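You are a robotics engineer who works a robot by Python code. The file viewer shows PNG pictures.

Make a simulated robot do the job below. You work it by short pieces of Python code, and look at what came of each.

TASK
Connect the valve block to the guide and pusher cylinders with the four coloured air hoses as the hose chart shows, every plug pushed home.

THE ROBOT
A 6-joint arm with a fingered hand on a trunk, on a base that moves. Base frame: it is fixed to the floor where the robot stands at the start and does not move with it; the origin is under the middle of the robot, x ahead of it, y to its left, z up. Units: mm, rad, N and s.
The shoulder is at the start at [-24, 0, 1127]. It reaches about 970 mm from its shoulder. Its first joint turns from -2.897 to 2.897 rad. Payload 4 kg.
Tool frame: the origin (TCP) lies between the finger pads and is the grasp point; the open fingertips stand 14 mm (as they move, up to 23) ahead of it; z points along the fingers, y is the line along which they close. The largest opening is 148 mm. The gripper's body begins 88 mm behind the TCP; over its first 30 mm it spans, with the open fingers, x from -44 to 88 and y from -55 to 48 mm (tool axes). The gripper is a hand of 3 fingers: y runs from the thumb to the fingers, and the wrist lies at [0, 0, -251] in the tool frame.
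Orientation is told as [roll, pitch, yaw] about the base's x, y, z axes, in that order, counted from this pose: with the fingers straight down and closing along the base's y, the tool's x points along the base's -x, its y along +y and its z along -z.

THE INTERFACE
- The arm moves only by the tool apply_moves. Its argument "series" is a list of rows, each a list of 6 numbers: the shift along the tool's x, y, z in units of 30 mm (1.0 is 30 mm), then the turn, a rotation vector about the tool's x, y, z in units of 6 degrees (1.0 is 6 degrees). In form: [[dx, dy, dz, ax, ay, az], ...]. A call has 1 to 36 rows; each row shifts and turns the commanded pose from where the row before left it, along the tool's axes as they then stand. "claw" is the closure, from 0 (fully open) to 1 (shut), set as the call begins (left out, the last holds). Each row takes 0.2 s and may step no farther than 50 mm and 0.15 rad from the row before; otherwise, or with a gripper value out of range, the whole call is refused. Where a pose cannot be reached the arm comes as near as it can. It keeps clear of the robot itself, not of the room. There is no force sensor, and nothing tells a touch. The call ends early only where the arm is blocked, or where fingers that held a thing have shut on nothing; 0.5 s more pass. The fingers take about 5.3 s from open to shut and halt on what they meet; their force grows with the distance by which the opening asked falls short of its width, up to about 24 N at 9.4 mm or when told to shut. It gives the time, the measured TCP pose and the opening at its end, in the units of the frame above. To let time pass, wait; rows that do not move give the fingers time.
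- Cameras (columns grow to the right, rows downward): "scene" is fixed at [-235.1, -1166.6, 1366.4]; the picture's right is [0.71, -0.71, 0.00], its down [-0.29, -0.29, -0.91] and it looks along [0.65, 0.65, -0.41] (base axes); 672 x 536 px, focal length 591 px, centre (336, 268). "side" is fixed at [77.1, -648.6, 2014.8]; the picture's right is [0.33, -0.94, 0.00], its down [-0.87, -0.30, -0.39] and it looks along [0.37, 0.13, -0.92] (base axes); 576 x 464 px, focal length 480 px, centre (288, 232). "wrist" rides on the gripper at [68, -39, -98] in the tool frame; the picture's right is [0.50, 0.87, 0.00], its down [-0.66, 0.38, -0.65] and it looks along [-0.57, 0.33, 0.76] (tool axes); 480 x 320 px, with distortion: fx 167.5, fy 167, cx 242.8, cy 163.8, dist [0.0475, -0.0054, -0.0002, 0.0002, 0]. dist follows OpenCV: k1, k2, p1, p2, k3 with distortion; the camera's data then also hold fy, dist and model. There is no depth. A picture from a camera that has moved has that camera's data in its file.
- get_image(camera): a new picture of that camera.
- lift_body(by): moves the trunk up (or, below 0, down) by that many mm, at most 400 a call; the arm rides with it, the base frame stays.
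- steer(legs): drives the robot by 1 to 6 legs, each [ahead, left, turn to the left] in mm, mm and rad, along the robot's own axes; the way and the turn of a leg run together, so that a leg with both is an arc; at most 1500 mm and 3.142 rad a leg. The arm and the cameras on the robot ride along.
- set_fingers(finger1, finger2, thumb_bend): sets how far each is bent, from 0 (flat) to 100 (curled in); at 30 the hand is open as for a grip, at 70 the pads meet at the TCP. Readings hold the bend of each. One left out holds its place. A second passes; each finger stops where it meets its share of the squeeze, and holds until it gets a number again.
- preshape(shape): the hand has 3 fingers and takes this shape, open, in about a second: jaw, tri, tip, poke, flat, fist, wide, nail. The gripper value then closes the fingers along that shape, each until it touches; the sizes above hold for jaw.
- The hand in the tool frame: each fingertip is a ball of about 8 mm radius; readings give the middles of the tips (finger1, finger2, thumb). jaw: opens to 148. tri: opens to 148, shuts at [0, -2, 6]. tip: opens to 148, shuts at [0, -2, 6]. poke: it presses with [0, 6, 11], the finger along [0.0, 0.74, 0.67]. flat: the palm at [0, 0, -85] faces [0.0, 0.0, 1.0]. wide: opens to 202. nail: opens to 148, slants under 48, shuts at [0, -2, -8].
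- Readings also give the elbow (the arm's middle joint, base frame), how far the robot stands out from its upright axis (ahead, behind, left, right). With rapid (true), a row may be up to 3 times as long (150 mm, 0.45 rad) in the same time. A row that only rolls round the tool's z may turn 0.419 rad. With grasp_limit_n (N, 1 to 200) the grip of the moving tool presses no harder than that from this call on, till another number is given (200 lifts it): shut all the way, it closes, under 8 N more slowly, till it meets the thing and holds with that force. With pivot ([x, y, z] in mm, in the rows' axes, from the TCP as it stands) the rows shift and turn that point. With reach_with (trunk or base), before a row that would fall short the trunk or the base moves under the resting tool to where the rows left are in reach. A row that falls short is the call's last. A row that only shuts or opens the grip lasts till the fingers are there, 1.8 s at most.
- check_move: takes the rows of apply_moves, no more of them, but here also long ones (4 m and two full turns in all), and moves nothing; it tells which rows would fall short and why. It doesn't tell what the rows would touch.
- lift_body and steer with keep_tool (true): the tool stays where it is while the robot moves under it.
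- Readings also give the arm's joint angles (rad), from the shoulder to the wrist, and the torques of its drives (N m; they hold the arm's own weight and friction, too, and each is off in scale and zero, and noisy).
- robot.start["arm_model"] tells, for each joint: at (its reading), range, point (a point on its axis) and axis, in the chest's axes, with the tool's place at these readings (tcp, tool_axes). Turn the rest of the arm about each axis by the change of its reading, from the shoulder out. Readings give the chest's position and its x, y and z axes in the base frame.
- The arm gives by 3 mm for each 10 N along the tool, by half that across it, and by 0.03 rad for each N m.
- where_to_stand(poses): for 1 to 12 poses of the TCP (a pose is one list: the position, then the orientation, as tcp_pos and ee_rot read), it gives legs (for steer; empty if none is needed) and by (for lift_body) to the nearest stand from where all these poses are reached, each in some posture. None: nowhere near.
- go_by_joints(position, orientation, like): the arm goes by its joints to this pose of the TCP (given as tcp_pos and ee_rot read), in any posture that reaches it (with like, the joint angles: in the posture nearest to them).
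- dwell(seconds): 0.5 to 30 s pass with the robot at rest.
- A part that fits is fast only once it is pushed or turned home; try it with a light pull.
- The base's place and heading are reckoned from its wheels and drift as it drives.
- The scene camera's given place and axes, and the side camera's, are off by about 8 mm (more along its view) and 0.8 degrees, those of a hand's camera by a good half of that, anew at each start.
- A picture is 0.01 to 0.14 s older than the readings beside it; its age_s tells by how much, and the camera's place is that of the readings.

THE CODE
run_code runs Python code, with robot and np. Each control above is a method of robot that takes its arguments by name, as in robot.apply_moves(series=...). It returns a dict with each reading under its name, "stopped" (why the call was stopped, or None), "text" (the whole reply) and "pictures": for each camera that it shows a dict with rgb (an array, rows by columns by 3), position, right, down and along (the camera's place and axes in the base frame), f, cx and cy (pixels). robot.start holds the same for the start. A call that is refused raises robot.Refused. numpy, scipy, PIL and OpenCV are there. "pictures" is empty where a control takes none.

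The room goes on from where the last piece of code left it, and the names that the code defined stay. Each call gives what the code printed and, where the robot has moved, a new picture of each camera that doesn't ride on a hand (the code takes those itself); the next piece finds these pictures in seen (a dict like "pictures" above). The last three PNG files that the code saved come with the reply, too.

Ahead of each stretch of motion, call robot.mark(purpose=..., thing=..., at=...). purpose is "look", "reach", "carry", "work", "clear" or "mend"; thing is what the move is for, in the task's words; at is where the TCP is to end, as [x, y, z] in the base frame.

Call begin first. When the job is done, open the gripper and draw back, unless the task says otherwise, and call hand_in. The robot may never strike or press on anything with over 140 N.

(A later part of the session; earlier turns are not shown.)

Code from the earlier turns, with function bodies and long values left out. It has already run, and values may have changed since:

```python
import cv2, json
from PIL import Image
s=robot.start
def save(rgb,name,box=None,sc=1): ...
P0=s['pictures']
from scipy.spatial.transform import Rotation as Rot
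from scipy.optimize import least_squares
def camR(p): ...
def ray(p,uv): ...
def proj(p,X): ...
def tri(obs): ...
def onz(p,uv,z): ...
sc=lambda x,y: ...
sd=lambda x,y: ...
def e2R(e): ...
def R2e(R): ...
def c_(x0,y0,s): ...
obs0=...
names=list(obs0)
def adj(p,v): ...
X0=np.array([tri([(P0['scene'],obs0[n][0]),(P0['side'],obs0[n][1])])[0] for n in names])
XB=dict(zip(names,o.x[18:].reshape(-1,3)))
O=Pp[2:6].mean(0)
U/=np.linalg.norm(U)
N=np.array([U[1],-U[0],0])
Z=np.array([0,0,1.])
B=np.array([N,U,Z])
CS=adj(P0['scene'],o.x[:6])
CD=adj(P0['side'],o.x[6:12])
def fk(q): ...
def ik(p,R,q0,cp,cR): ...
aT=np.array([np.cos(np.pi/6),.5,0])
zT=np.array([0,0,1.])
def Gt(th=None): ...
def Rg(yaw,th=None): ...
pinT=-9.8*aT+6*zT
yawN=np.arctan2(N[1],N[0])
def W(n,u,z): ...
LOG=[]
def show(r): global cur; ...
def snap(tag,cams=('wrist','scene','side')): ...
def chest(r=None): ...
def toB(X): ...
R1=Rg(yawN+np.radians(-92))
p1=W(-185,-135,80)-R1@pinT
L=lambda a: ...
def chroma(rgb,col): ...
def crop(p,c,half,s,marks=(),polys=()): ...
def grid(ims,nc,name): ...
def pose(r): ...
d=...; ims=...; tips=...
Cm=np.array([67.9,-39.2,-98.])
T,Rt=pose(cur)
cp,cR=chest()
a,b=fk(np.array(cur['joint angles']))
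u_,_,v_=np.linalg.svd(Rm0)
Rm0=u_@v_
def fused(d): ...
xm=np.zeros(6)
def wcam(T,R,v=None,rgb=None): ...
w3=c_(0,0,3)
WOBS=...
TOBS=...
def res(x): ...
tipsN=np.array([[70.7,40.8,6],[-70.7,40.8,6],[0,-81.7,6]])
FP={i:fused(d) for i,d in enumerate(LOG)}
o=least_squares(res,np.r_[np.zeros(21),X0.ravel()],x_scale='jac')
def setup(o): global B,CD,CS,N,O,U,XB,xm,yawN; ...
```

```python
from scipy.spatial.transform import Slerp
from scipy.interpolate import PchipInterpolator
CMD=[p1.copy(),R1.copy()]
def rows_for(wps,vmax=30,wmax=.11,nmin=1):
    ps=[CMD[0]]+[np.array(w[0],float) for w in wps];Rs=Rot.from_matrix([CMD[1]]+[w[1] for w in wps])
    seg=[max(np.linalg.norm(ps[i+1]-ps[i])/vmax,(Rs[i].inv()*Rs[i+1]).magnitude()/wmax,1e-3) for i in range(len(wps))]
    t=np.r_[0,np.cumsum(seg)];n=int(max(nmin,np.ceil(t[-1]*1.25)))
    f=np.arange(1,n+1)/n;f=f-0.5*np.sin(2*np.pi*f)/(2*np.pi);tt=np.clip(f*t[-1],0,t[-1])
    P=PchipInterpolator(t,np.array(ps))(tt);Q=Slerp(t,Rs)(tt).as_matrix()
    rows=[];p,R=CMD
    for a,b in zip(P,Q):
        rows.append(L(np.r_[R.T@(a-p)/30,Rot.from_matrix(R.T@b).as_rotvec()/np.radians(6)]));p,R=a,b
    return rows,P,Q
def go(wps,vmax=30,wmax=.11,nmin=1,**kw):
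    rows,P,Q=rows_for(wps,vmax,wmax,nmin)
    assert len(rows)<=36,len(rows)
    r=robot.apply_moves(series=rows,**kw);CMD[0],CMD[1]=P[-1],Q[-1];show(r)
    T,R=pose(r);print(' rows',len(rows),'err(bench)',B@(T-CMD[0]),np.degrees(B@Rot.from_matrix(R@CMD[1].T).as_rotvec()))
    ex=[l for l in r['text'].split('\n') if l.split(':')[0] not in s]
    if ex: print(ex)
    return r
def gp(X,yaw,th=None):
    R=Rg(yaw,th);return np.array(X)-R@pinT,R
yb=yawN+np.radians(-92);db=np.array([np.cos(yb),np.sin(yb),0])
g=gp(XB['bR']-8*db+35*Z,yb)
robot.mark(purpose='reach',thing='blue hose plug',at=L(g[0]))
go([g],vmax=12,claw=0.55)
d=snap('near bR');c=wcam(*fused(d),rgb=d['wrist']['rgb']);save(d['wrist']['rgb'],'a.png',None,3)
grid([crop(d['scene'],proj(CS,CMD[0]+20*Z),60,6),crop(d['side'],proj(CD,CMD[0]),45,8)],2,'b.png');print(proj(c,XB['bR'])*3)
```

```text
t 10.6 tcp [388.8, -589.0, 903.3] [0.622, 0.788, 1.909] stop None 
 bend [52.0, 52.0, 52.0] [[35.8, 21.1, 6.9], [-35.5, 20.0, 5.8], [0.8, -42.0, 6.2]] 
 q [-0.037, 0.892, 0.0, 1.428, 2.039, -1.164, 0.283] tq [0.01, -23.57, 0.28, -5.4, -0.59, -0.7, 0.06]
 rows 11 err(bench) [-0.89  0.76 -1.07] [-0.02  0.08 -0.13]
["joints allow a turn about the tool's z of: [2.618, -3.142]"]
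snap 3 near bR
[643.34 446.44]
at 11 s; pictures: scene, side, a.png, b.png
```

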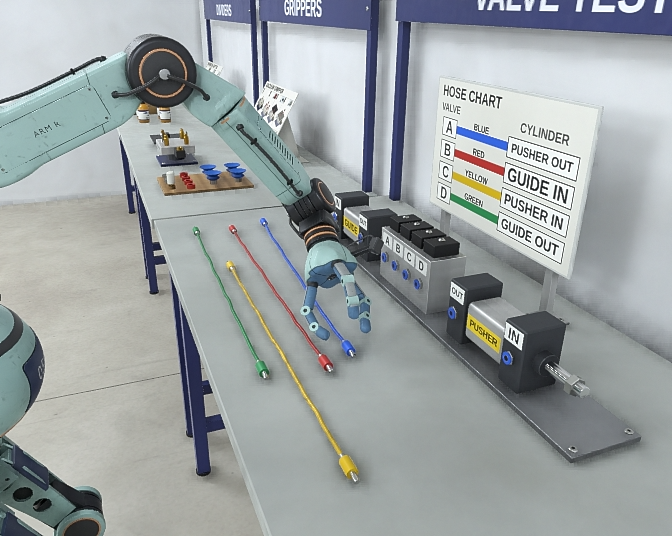

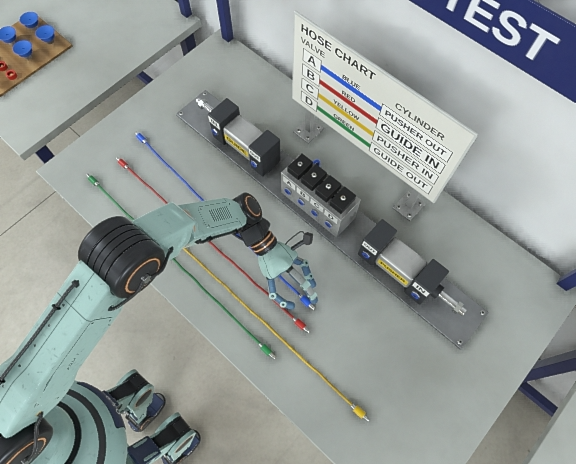

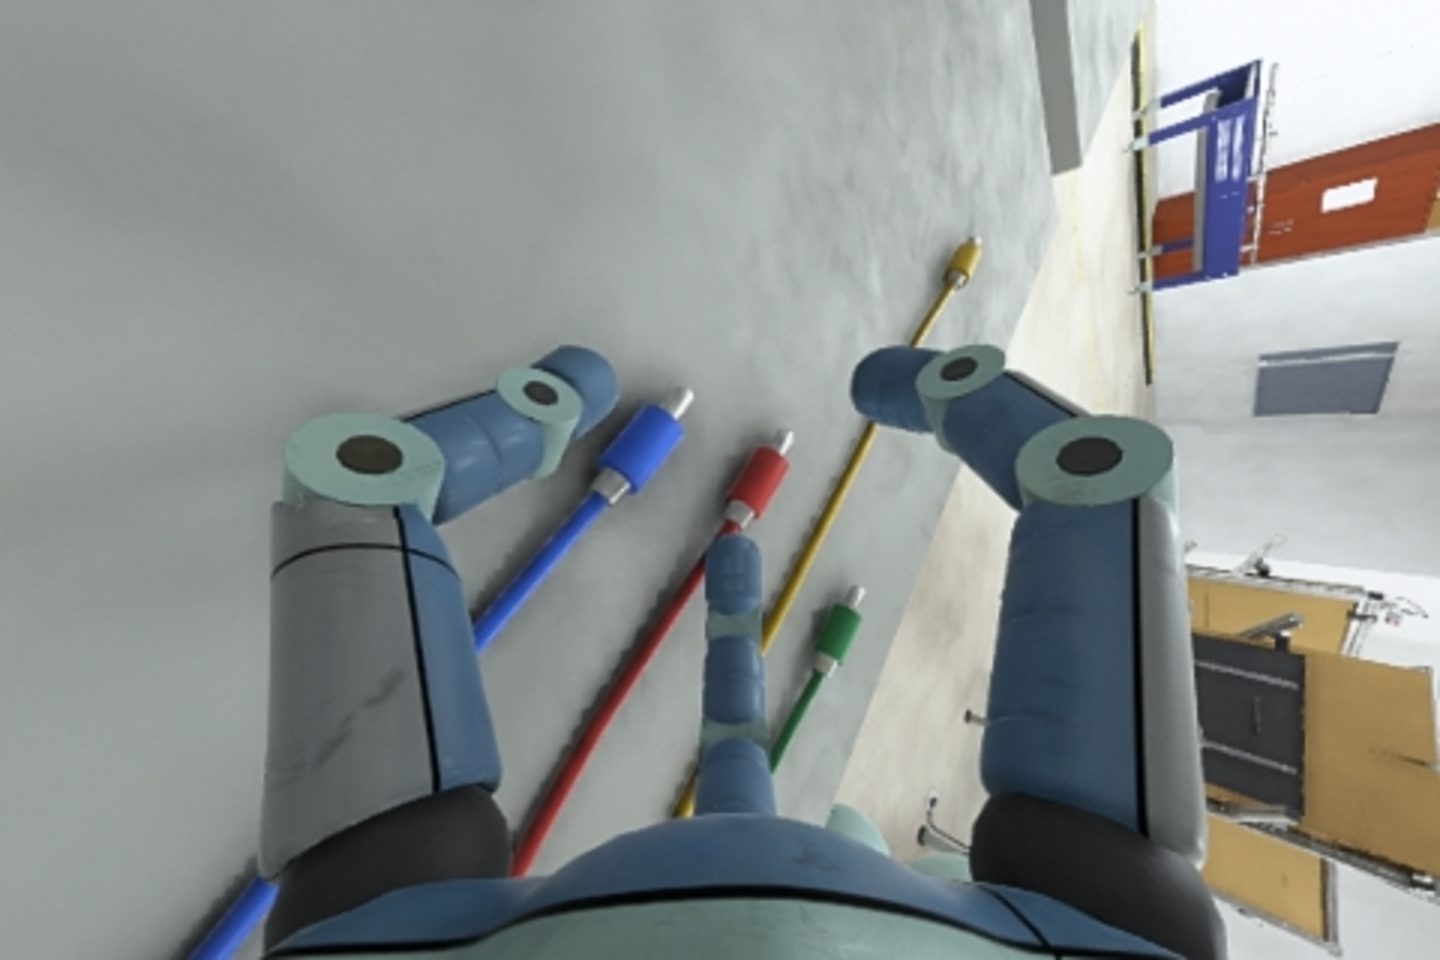

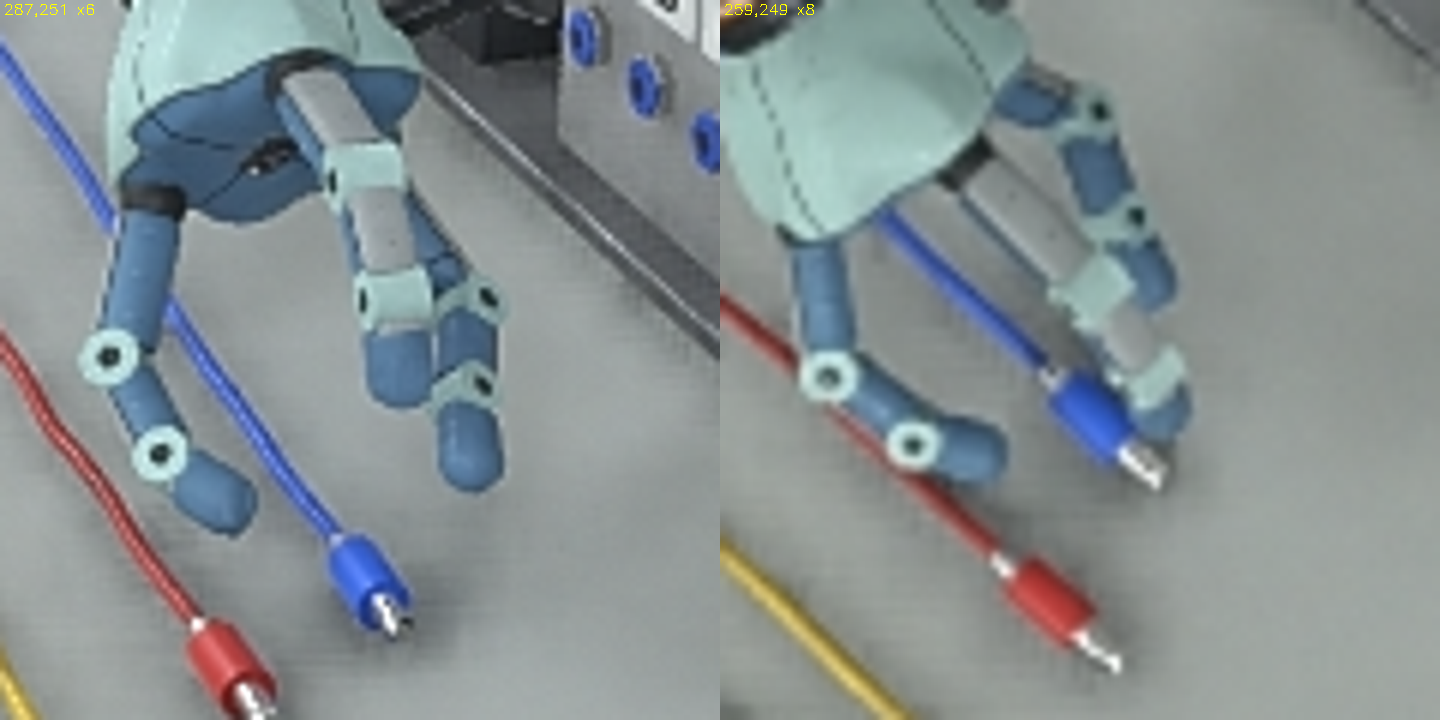

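```python
from scipy.ndimage import map_coordinates, gaussian_filter
from scipy.spatial import ConvexHull
def dirv(yaw,pit=0): return np.array([np.cos(yaw)*np.cos(pit),np.sin(yaw)*np.cos(pit),np.sin(pit)])
def circ(c,d,r,n=48):
    a=np.cross(d,[0.01,0.02,1]);a/=np.linalg.norm(a);b=np.cross(d,a);t=np.arange(n)*2*np.pi/n
    return c+r*(np.outer(np.cos(t),a)+np.outer(np.sin(t),b))
def hull(cam,pts):
    q=proj(cam,pts);h=ConvexHull(q);return q[h.vertices],h.equations
def cyl(cam,c,d,r,a,b): return hull(cam,np.r_[circ(c+a*d,d,r),circ(c+b*d,d,r)])
def ball(cam,c,r):
    d=c-cam['position'];D=np.linalg.norm(d);d=d/D;return hull(cam,circ(c-d*r*r/D,d,r*np.sqrt(1-r*r/D/D)))
def sdist(eq,q): return (q@eq[:,:2].T+eq[:,2]).max(1)
def samp(poly,step=1.):
    P=np.r_[poly,poly[:1]];l=np.r_[0,np.cumsum(np.linalg.norm(np.diff(P,axis=0),axis=1))];t=np.arange(0,l[-1],step)
    q=np.stack([np.interp(t,l,P[:,0]),np.interp(t,l,P[:,1])],1);tg=np.roll(q,-1,0)-np.roll(q,1,0);tg/=np.linalg.norm(tg,axis=1)[:,None]
    return q,np.stack([tg[:,1],-tg[:,0]],1)
def edges(img,q,nr,w=2.5,thr=8):
    t=np.arange(-w,w+.01,.1);pts=q[:,None]+t[None,:,None]*nr[:,None]
    v=map_coordinates(img,[pts[...,1]-.5,pts[...,0]-.5],order=3,mode='nearest');g=-np.gradient(v,axis=1)*10
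    k=g.argmax(1);ok=(g.max(1)>thr)&(k>0)&(k<len(t)-1);return pts[np.arange(len(q)),k],ok
PR,PL,FR,FL,NR,NL=9.,28.,5.5,10.,4.,16.
def body_edges(cam,col,c,d,r=None,l=None,w=2.5,occ=()):
    r=r or PR;l=l or PL
    poly,eq=cyl(cam,c,d,r,-l/2,l/2);q,nr=samp(poly)
    keep=sdist(cyl(cam,c,d,FR,-l/2-FL,-l/2)[1],q)>1
    if (cam['position']-c)@d>l/2: keep&=sdist(cyl(cam,c,d,NR,l/2,l/2+NL)[1],q)>1
    keep&=(np.roll(nr,1,0)*np.roll(nr,-1,0)).sum(1)>.8
    for e in occ: keep&=sdist(e,q)>1
    e,ok=edges(gaussian_filter(chroma(cam['rgb'],col),.5),q,nr,w);return e[keep&ok]
def plug_polys(cam,c,d): return [cyl(cam,c,d,PR,-PL/2,PL/2)[0],cyl(cam,c,d,FR,-PL/2-FL,-PL/2)[0],cyl(cam,c,d,NR,PL/2,PL/2+NL)[0]]
def wc(i): d=LOG[i];return wcam(*fused(d),rgb=d['wrist']['rgb'])
def fx(i,k): 
    c=dict(CS if k=='scene' else CD);c['rgb']=LOG[i][k]['rgb'];return c
ims=[]
for nm in ['bR','rR','gR']:
    cams=[wc(2),wc(3),fx(1,'scene'),fx(1,'side')];x=np.r_[XB[nm],yb,9,28,np.zeros(8)]
    for it in range(4):
        E=[body_edges(c,nm[0],x[:3],dirv(x[3]),x[4],x[5]) for c in cams]
        f=lambda x:np.concatenate([sdist(cyl(c,x[:3],dirv(x[3]),x[4],-x[5]/2,x[5]/2)[1],e+x[6+2*j:8+2*j])/.3 for j,(c,e) in enumerate(zip(cams,E))]+[x[6:]/.15])
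        x=least_squares(f,x,loss='soft_l1',x_scale=[1,1,1,.05,1,1]+[1]*8).x
    print(nm,x[:3],np.degrees(x[3]-yawN),x[4:6],x[6:])
    if nm=='bR': xbR=x.copy()
    PR,PL=x[4:6]
    ims+=[crop(c,proj(c,x[:3]),30,8,(),plug_polys(c,x[:3],dirv(x[3]))) for c in cams[:3]]
grid(ims,3,'a.png')
```

```text
bR [ 385.89 -596.28  856.71] -92.89593244143751 [ 7.89 25.03] [-0.52  0.1   0.08 -0.47 -0.58 -0.04  0.01 -0.01]
rR [ 326.74 -602.57  856.75] -90.04359742521487 [ 7.76 21.89] [-0.43  0.04  0.09 -0.2  -0.37 -0.02  0.04 -0.04]
gR [ 242.29 -546.99  856.71] -89.77724904835739 [ 7.57 20.12] [-0.28 -0.01  0.08 -0.08 -0.18 -0.03  0.04 -0.04]
at 11 s; pictures: a.png
```

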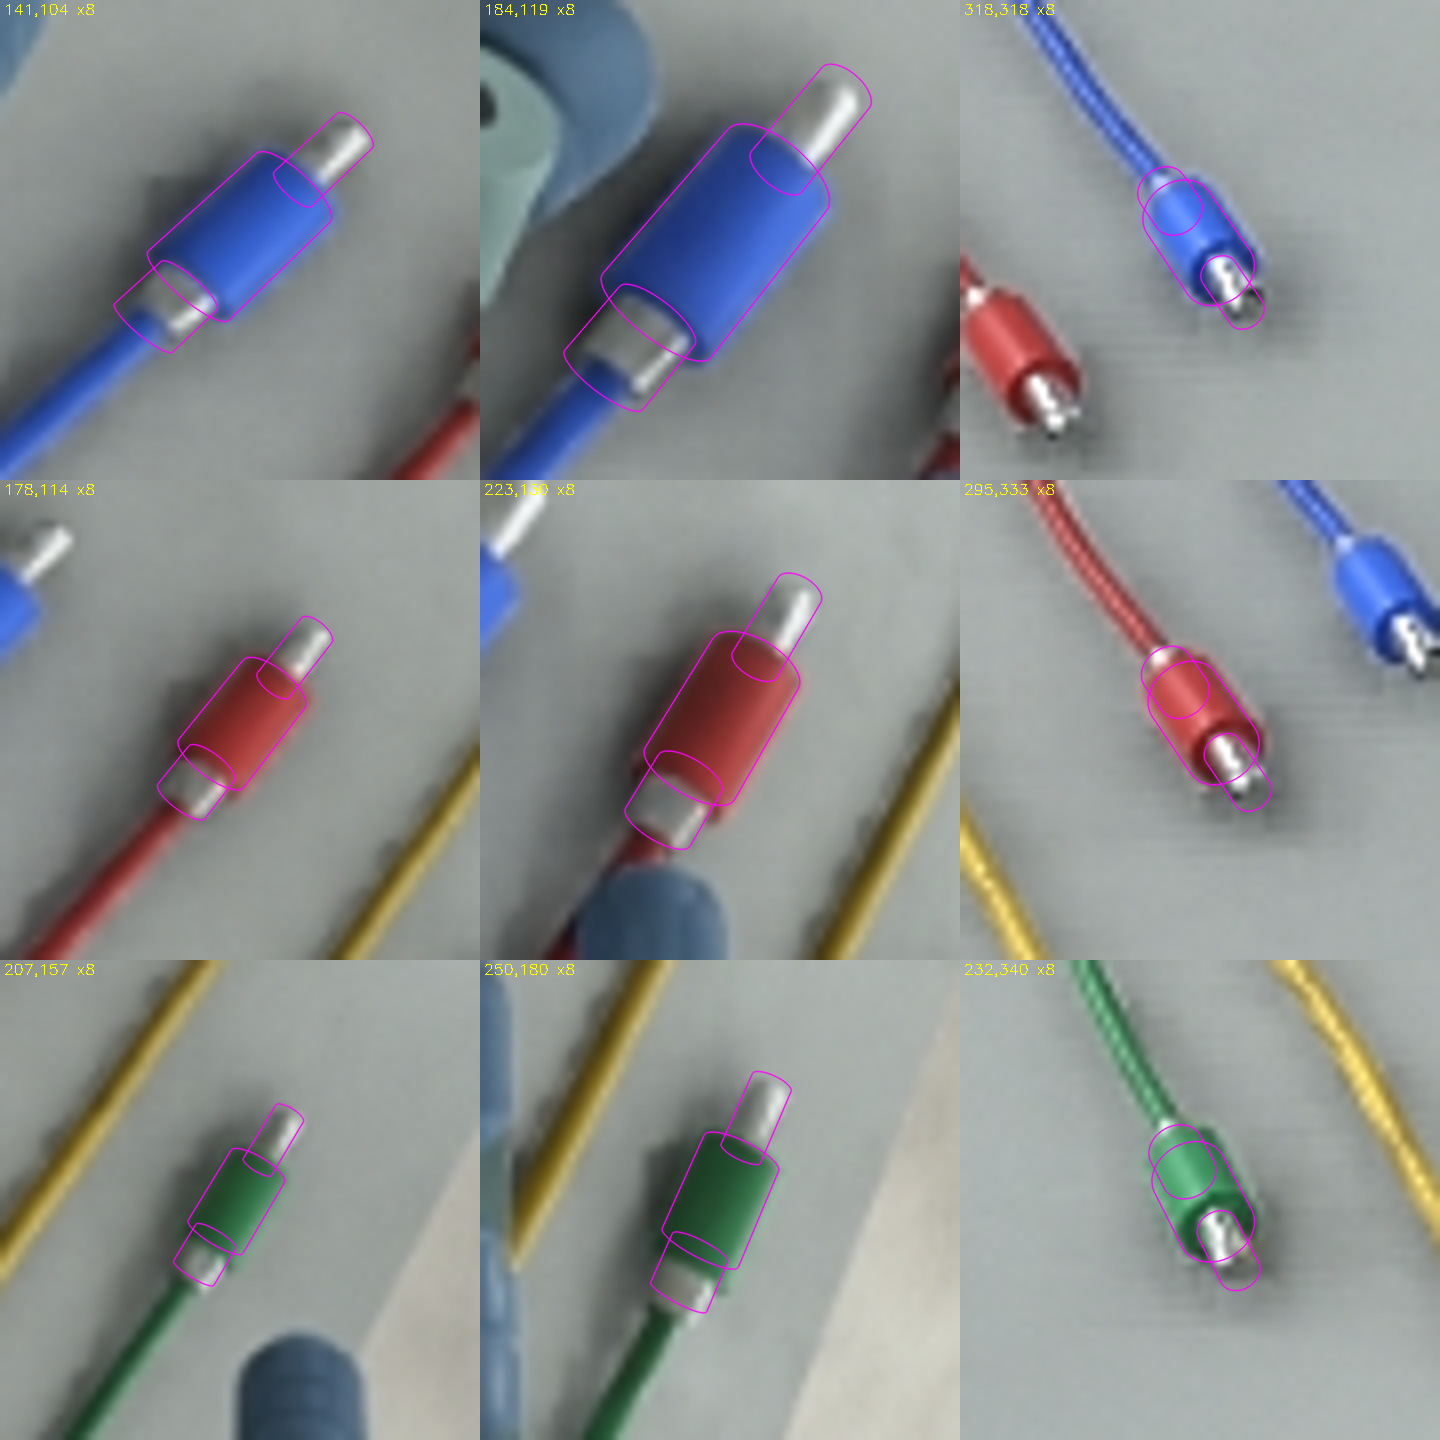

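```python
PR,PL,FR,FL,NR,NL=8.,26.,5.5,9.,3.5,14.
c=wcam(np.zeros(3),np.eye(3))
for nm,uv,hw in [('open dj',(359,315),8),('open kn',(332,453),9),('52 dj',(540,392),8),('52 kn',(370,454),9)]:
    o_,d_=ray(c,w3(*uv));print('thumb',nm,o_+d_*(hw-o_[0])/d_[0])
lat=np.array([.5,-.866,0])
for nm,uv,hw in [('open dj',(1113,314),8),('open kn',(1151,453),9),('52 dj',(958,369),8),('52 kn',(1089,456),9)]:
    o_,d_=ray(c,w3(*uv));X=o_+d_*(hw-o_@lat)/(d_@lat);print('f1',nm,X@aT,X[2])
```

```text
thumb open dj [  8.   -77.55 -14.89]
thumb open kn [  9.   -65.17 -46.37]
thumb 52 dj [  8.   -47.78 -13.84]
thumb 52 kn [  9.   -61.87 -44.34]
f1 open dj 76.90023283097413 -14.439017319859218
f1 open kn 65.33561743978059 -46.460777062980725
f1 52 dj 53.49855442097119 -10.436559250149728
f1 52 kn 59.952001591483565 -43.4701775648635
at 11 s; pictures: none, as the robot has not moved
```

```python
pinT=-8.8*aT+6*zT
Xp=xbR[:3].copy();yp=xbR[3];dp=dirv(yp);Xp-=0.4*dp
BACK=5.
g=gp(Xp-BACK*dp+4.5*Z,yp)
robot.mark(purpose='reach',thing='blue hose plug',at=L(g[0]))
go([g],vmax=8,claw=0.77)
def look(tag,X=None,dd=None):
    d=snap(tag);i=len(LOG)-1;c=wc(i);save(d['wrist']['rgb'],'a.png',None,3)
    T,R=fused(d);tp=T+np.array(d['r']['fingertips'])@R.T
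    print('fused-cmd',B@(T-CMD[0]),'tips G',(np.array(d['r']['fingertips'])-pinT)@Gt())
    ims=[]
    for cam,h,s_ in [(c,45,8),(fx(i,'scene'),30,12),(fx(i,'side'),20,18)]:
        ims.append(crop(cam,proj(cam,T+R@(pinT+10*Gt()[:,0])),h,s_,(),plug_polys(cam,X,dd) if X is not None else ()))
    grid(ims,3,'b.png');return i
look('at bR',Xp,dp)
```

```text
t 12.2 tcp [388.2, -592.8, 872.1] [0.621, 0.79, 1.899] stop None 
 bend [61.0, 61.0, 61.0] [[20.5, 12.8, 5.6], [-20.8, 12.4, 5.9], [-0.2, -24.2, 6.0]] 
 q [-0.031, 0.962, 0.0, 1.389, 2.028, -1.152, 0.318] tq [0.07, -22.44, 0.31, -4.45, -0.11, -0.33, 0.03]
 rows 6 err(bench) [ 0.45 -1.14  0.24] [-0.08 -0.03  0.23]
["joints allow a turn about the tool's z of: [2.618, -3.316]"]
snap 4 at bR
fused-cmd [ 0.63 -1.21  0.38] tips G [[ 18.57  -0.84  27.22]
 [ -1.81 -21.14  -2.41]
 [ -1.99  20.86  -2.85]]
at 12 s; pictures: scene, side, a.png
```

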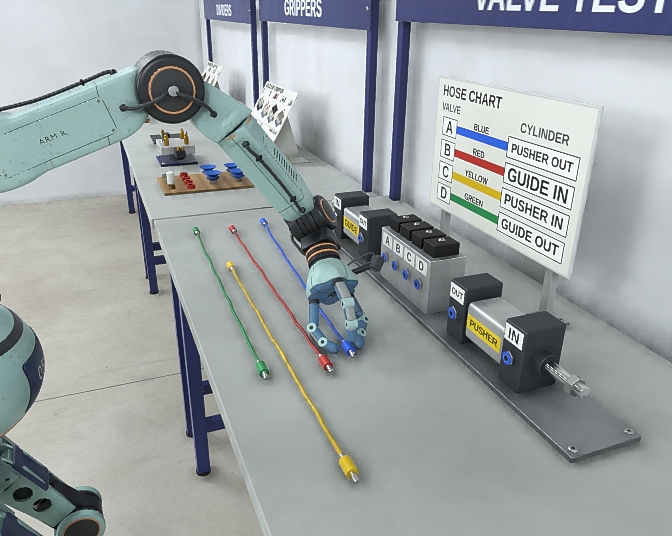

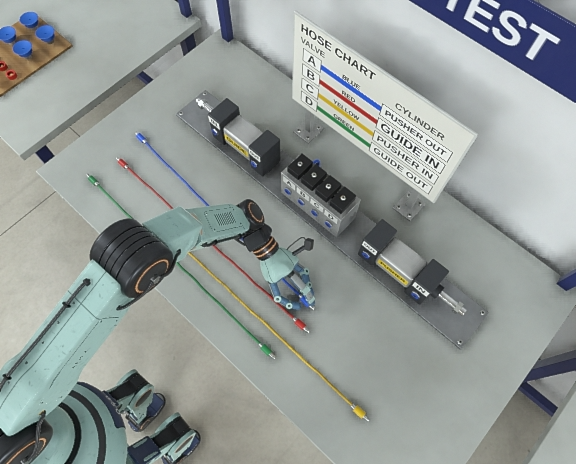

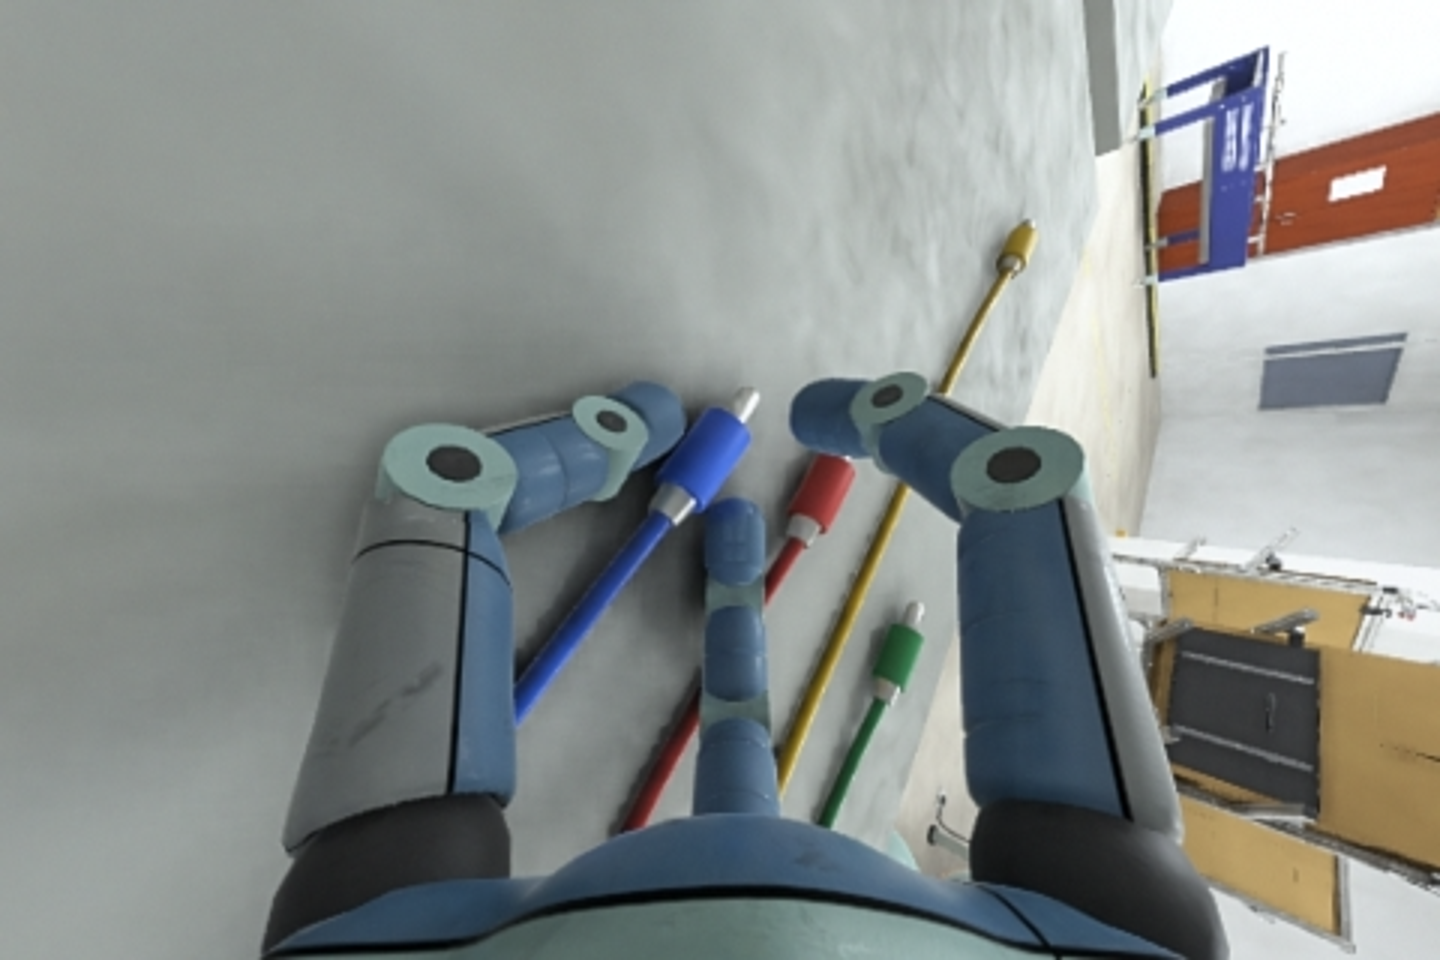

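```python
def body_edges(cam,col,c,d,r=None,l=None,w=2.0,occ=()):
    r=r or PR;l=l or PL
    poly,eq=cyl(cam,c,d,r,-l/2,l/2);q,nr=samp(poly)
    keep=sdist(cyl(cam,c,d,FR+1,-l/2-FL,-l/2)[1],q)>1.5
    if (cam['position']-c)@d>l/2: keep&=sdist(cyl(cam,c,d,NR,l/2,l/2+NL)[1],q)>1.5
    keep&=(np.roll(nr,1,0)*np.roll(nr,-1,0)).sum(1)>.8
    for e in occ: keep&=sdist(e,q)>1
    e,ok=edges(gaussian_filter(chroma(cam['rgb'],col),.5),q,nr,w);return e[keep&ok]
cams=[wc(2),wc(3),wc(4),fx(1,'scene'),fx(1,'side')];x=np.r_[xbR[:4],8,26,np.zeros(10)]
for it in range(4):
    E=[body_edges(c,'b',x[:3],dirv(x[3]),x[4],x[5]) for c in cams]
    f=lambda x:np.concatenate([sdist(cyl(c,x[:3],dirv(x[3]),x[4],-x[5]/2,x[5]/2)[1],e+x[6+2*j:8+2*j])/.5 for j,(c,e) in enumerate(zip(cams,E))]+[x[6:]/.4])
    x=least_squares(f,x,loss='soft_l1',x_scale=[1,1,1,.05,1,1]+[1]*10).x
print(x[:3],np.degrees(x[3]-yawN),x[4:6],x[6:])
T,R=fused(LOG[4]);print('plug in G',(R.T@(x[:3]-T)-pinT)@Gt())
tp=T+np.array(cur['fingertips'])@R.T
grid([crop(c,proj(c,x[:3]),h,s_,(),plug_polys(c,x[:3],dirv(x[3]))+[ball(c,t,8)[0] for t in tp]) for c,h,s_ in [(wc(4),60,6),(fx(4,'scene'),30,12),(fx(4,'side'),20,18)]]+[crop(fx(4,'scene'),(340,340),30,12)],2,'b.png')
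```

```text
[ 385.52 -597.08  856.91] -92.84910108360073 [ 7.85 23.6 ] [-0.41  0.02  0.26 -0.59 -0.05  0.14 -0.45  0.02  0.03 -0.03]
plug in G [ 5.07 -0.7  -4.69]
at 12 s; pictures: b.png
```

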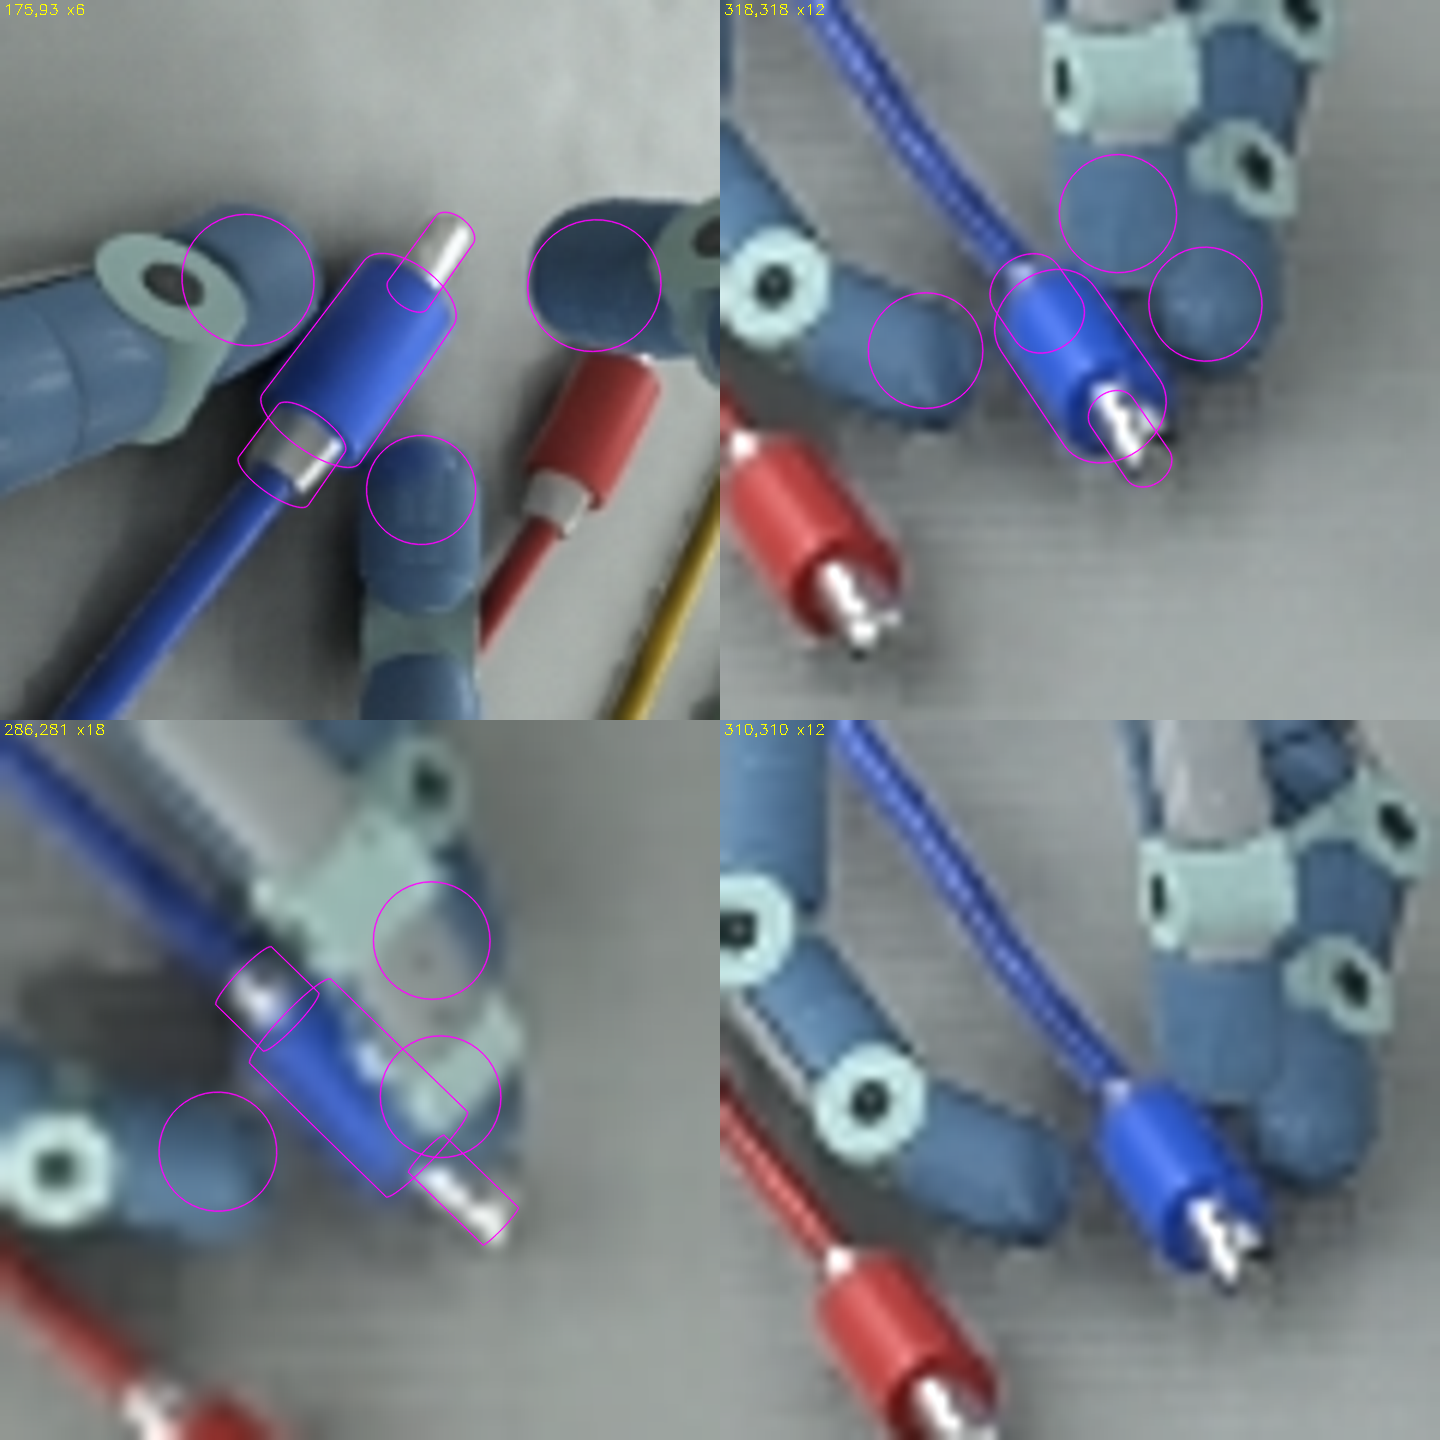

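```python
def go(wps,vmax=30,wmax=.11,nmin=1,pre=0,post=0,**kw):
    rows,P,Q=rows_for(wps,vmax,wmax,nmin);rows=[[0.]*6]*pre+rows+[[0.]*6]*post
    assert len(rows)<=36,len(rows)
    r=robot.apply_moves(series=rows,**kw);CMD[0],CMD[1]=P[-1],Q[-1];show(r)
    T,R=pose(r);print(' rows',len(rows),'w',r['grip_width'],'err(bench)',B@(T-CMD[0]),np.degrees(B@Rot.from_matrix(R@CMD[1].T).as_rotvec()))
    ex=[l for l in r['text'].split('\n') if l.split(':')[0] not in s and not l.startswith('joints allow')]
    if ex: print(ex)
    return r
g=(CMD[0]-3*Z,CMD[1])
robot.mark(purpose='reach',thing='blue hose plug',at=L(g[0]))
go([g],nmin=2,post=2,claw=0.92)
def look(tag,X=None,dd=None):
    d=snap(tag);i=len(LOG)-1;c=wc(i);save(d['wrist']['rgb'],'a.png',None,3)
    T,R=fused(d)
    print('fused-cmd',B@(T-CMD[0]),'tips G',((np.array(d['r']['fingertips'])-pinT)@Gt()).round(1).tolist())
    ims=[]
    for cam,h,s_ in [(c,40,6),(fx(i,'scene'),24,10),(fx(i,'side'),20,12)]:
        ims.append(crop(cam,proj(cam,T+R@(pinT+10*Gt()[:,0])),h,s_,(),plug_polys(cam,X,dd) if X is not None else ()))
    grid(ims,3,'b.png');return i
PL=25.
look('grip bR',x[:3],dirv(x[3]))
```

```text
t 13.5 tcp [387.9, -591.6, 868.9] [0.625, 0.789, 1.901] stop None 
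 bend [70.0, 70.0, 64.0] [[9.0, 5.0, 3.3], [-6.8, 10.1, 3.0], [-0.1, -14.5, 4.1]] 
 q [-0.031, 0.967, 0.0, 1.391, 2.028, -1.152, 0.319] tq [0.28, -22.38, 0.29, -4.95, -0.27, 0.1, 0.02]
 rows 4 w 19.4 err(bench) [-0.31 -0.17  0.04] [-0.15  0.13  0.18]
snap 5 grip bR
fused-cmd [-1.11 -0.25  0.59] tips G [[8.7, 0.2, 17.2], [2.1, -12.1, 8.2], [-0.7, 12.5, 2.3]]
at 13 s; pictures: scene, side, a.png, b.png
```

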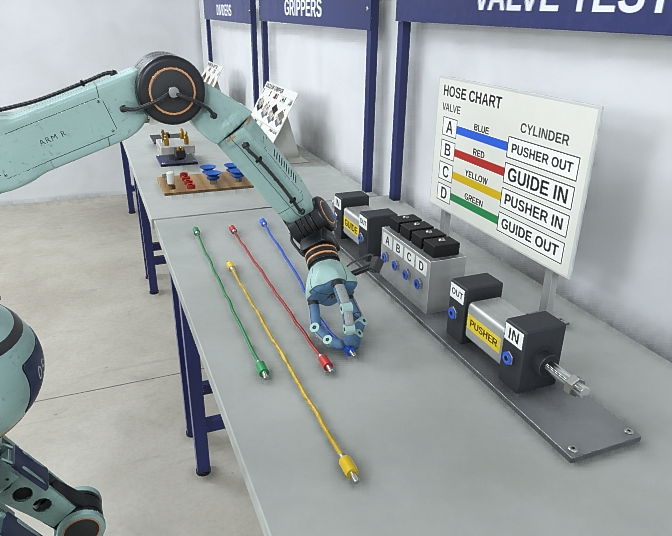

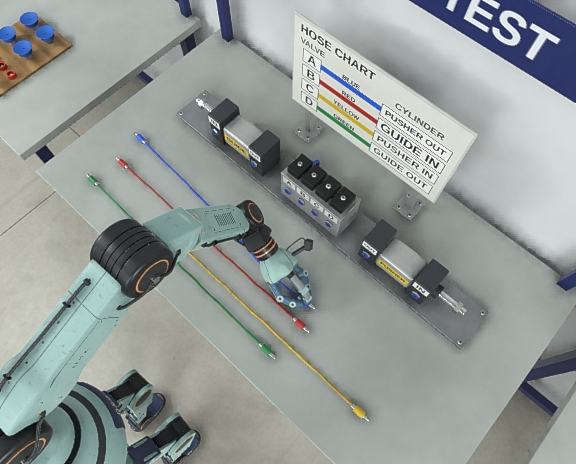

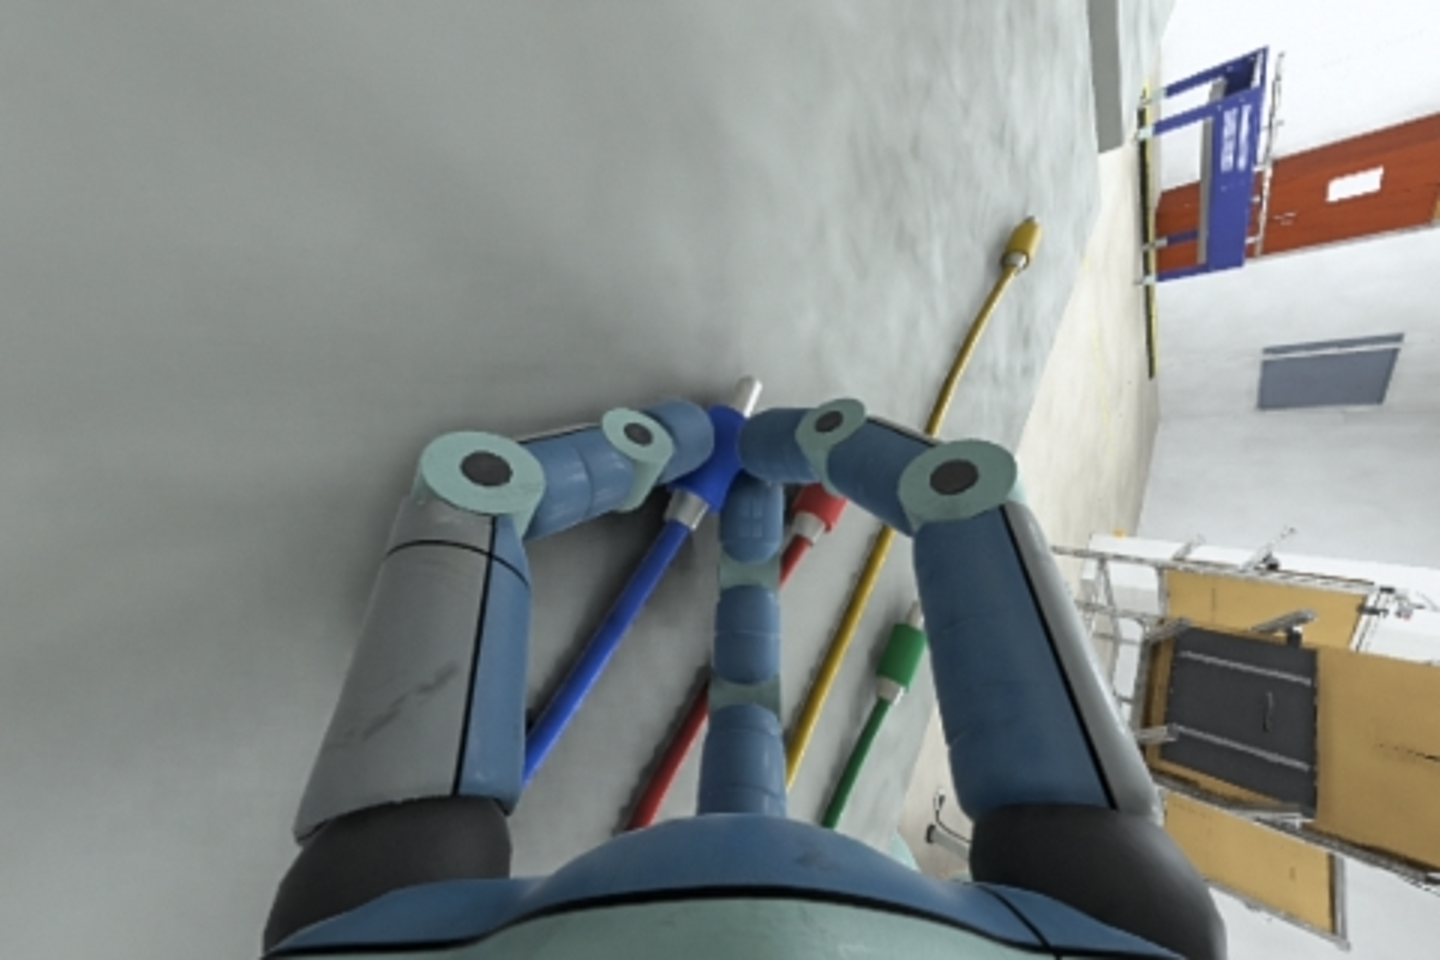

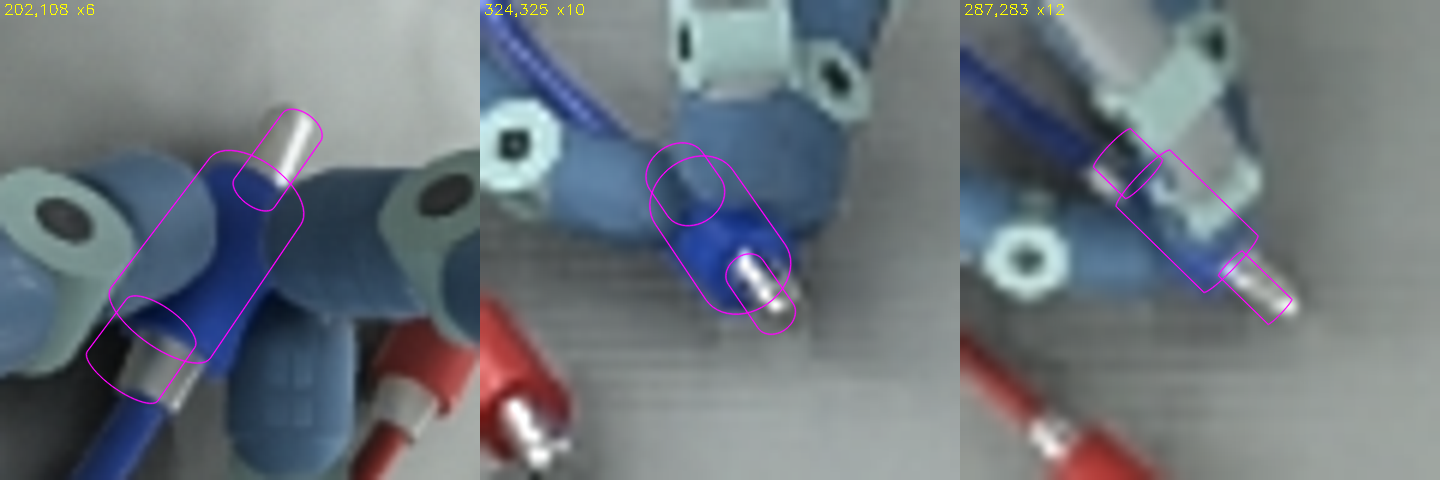

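```python
g=(CMD[0]+22*Z,CMD[1])
robot.mark(purpose='carry',thing='blue hose plug',at=L(g[0]))
go([g],vmax=7)
look('lift bR',x[:3]+22*Z,dirv(x[3]))
```

```text
t 14.8 tcp [388.1, -591.8, 891.3] [0.623, 0.789, 1.901] stop None 
 bend [67.0, 67.0, 67.0] [[11.9, 6.5, 6.7], [-11.2, 6.5, 6.0], [0.4, -14.2, 6.4]] 
 q [-0.031, 0.923, 0.0, 1.407, 2.039, -1.162, 0.293] tq [0.25, -23.91, 0.34, -5.73, -0.53, -0.83, 0.03]
 rows 4 w 11.4 err(bench) [-0.04 -0.27  0.44] [-0.09  0.07  0.26]
snap 6 lift bR
fused-cmd [ 0.39 -0.33  0.24] tips G [[13.4, 0.3, 17.9], [1.3, -11.2, 1.9], [1.5, 12.5, 1.4]]
at 15 s; pictures: scene, side, a.png, b.png
```

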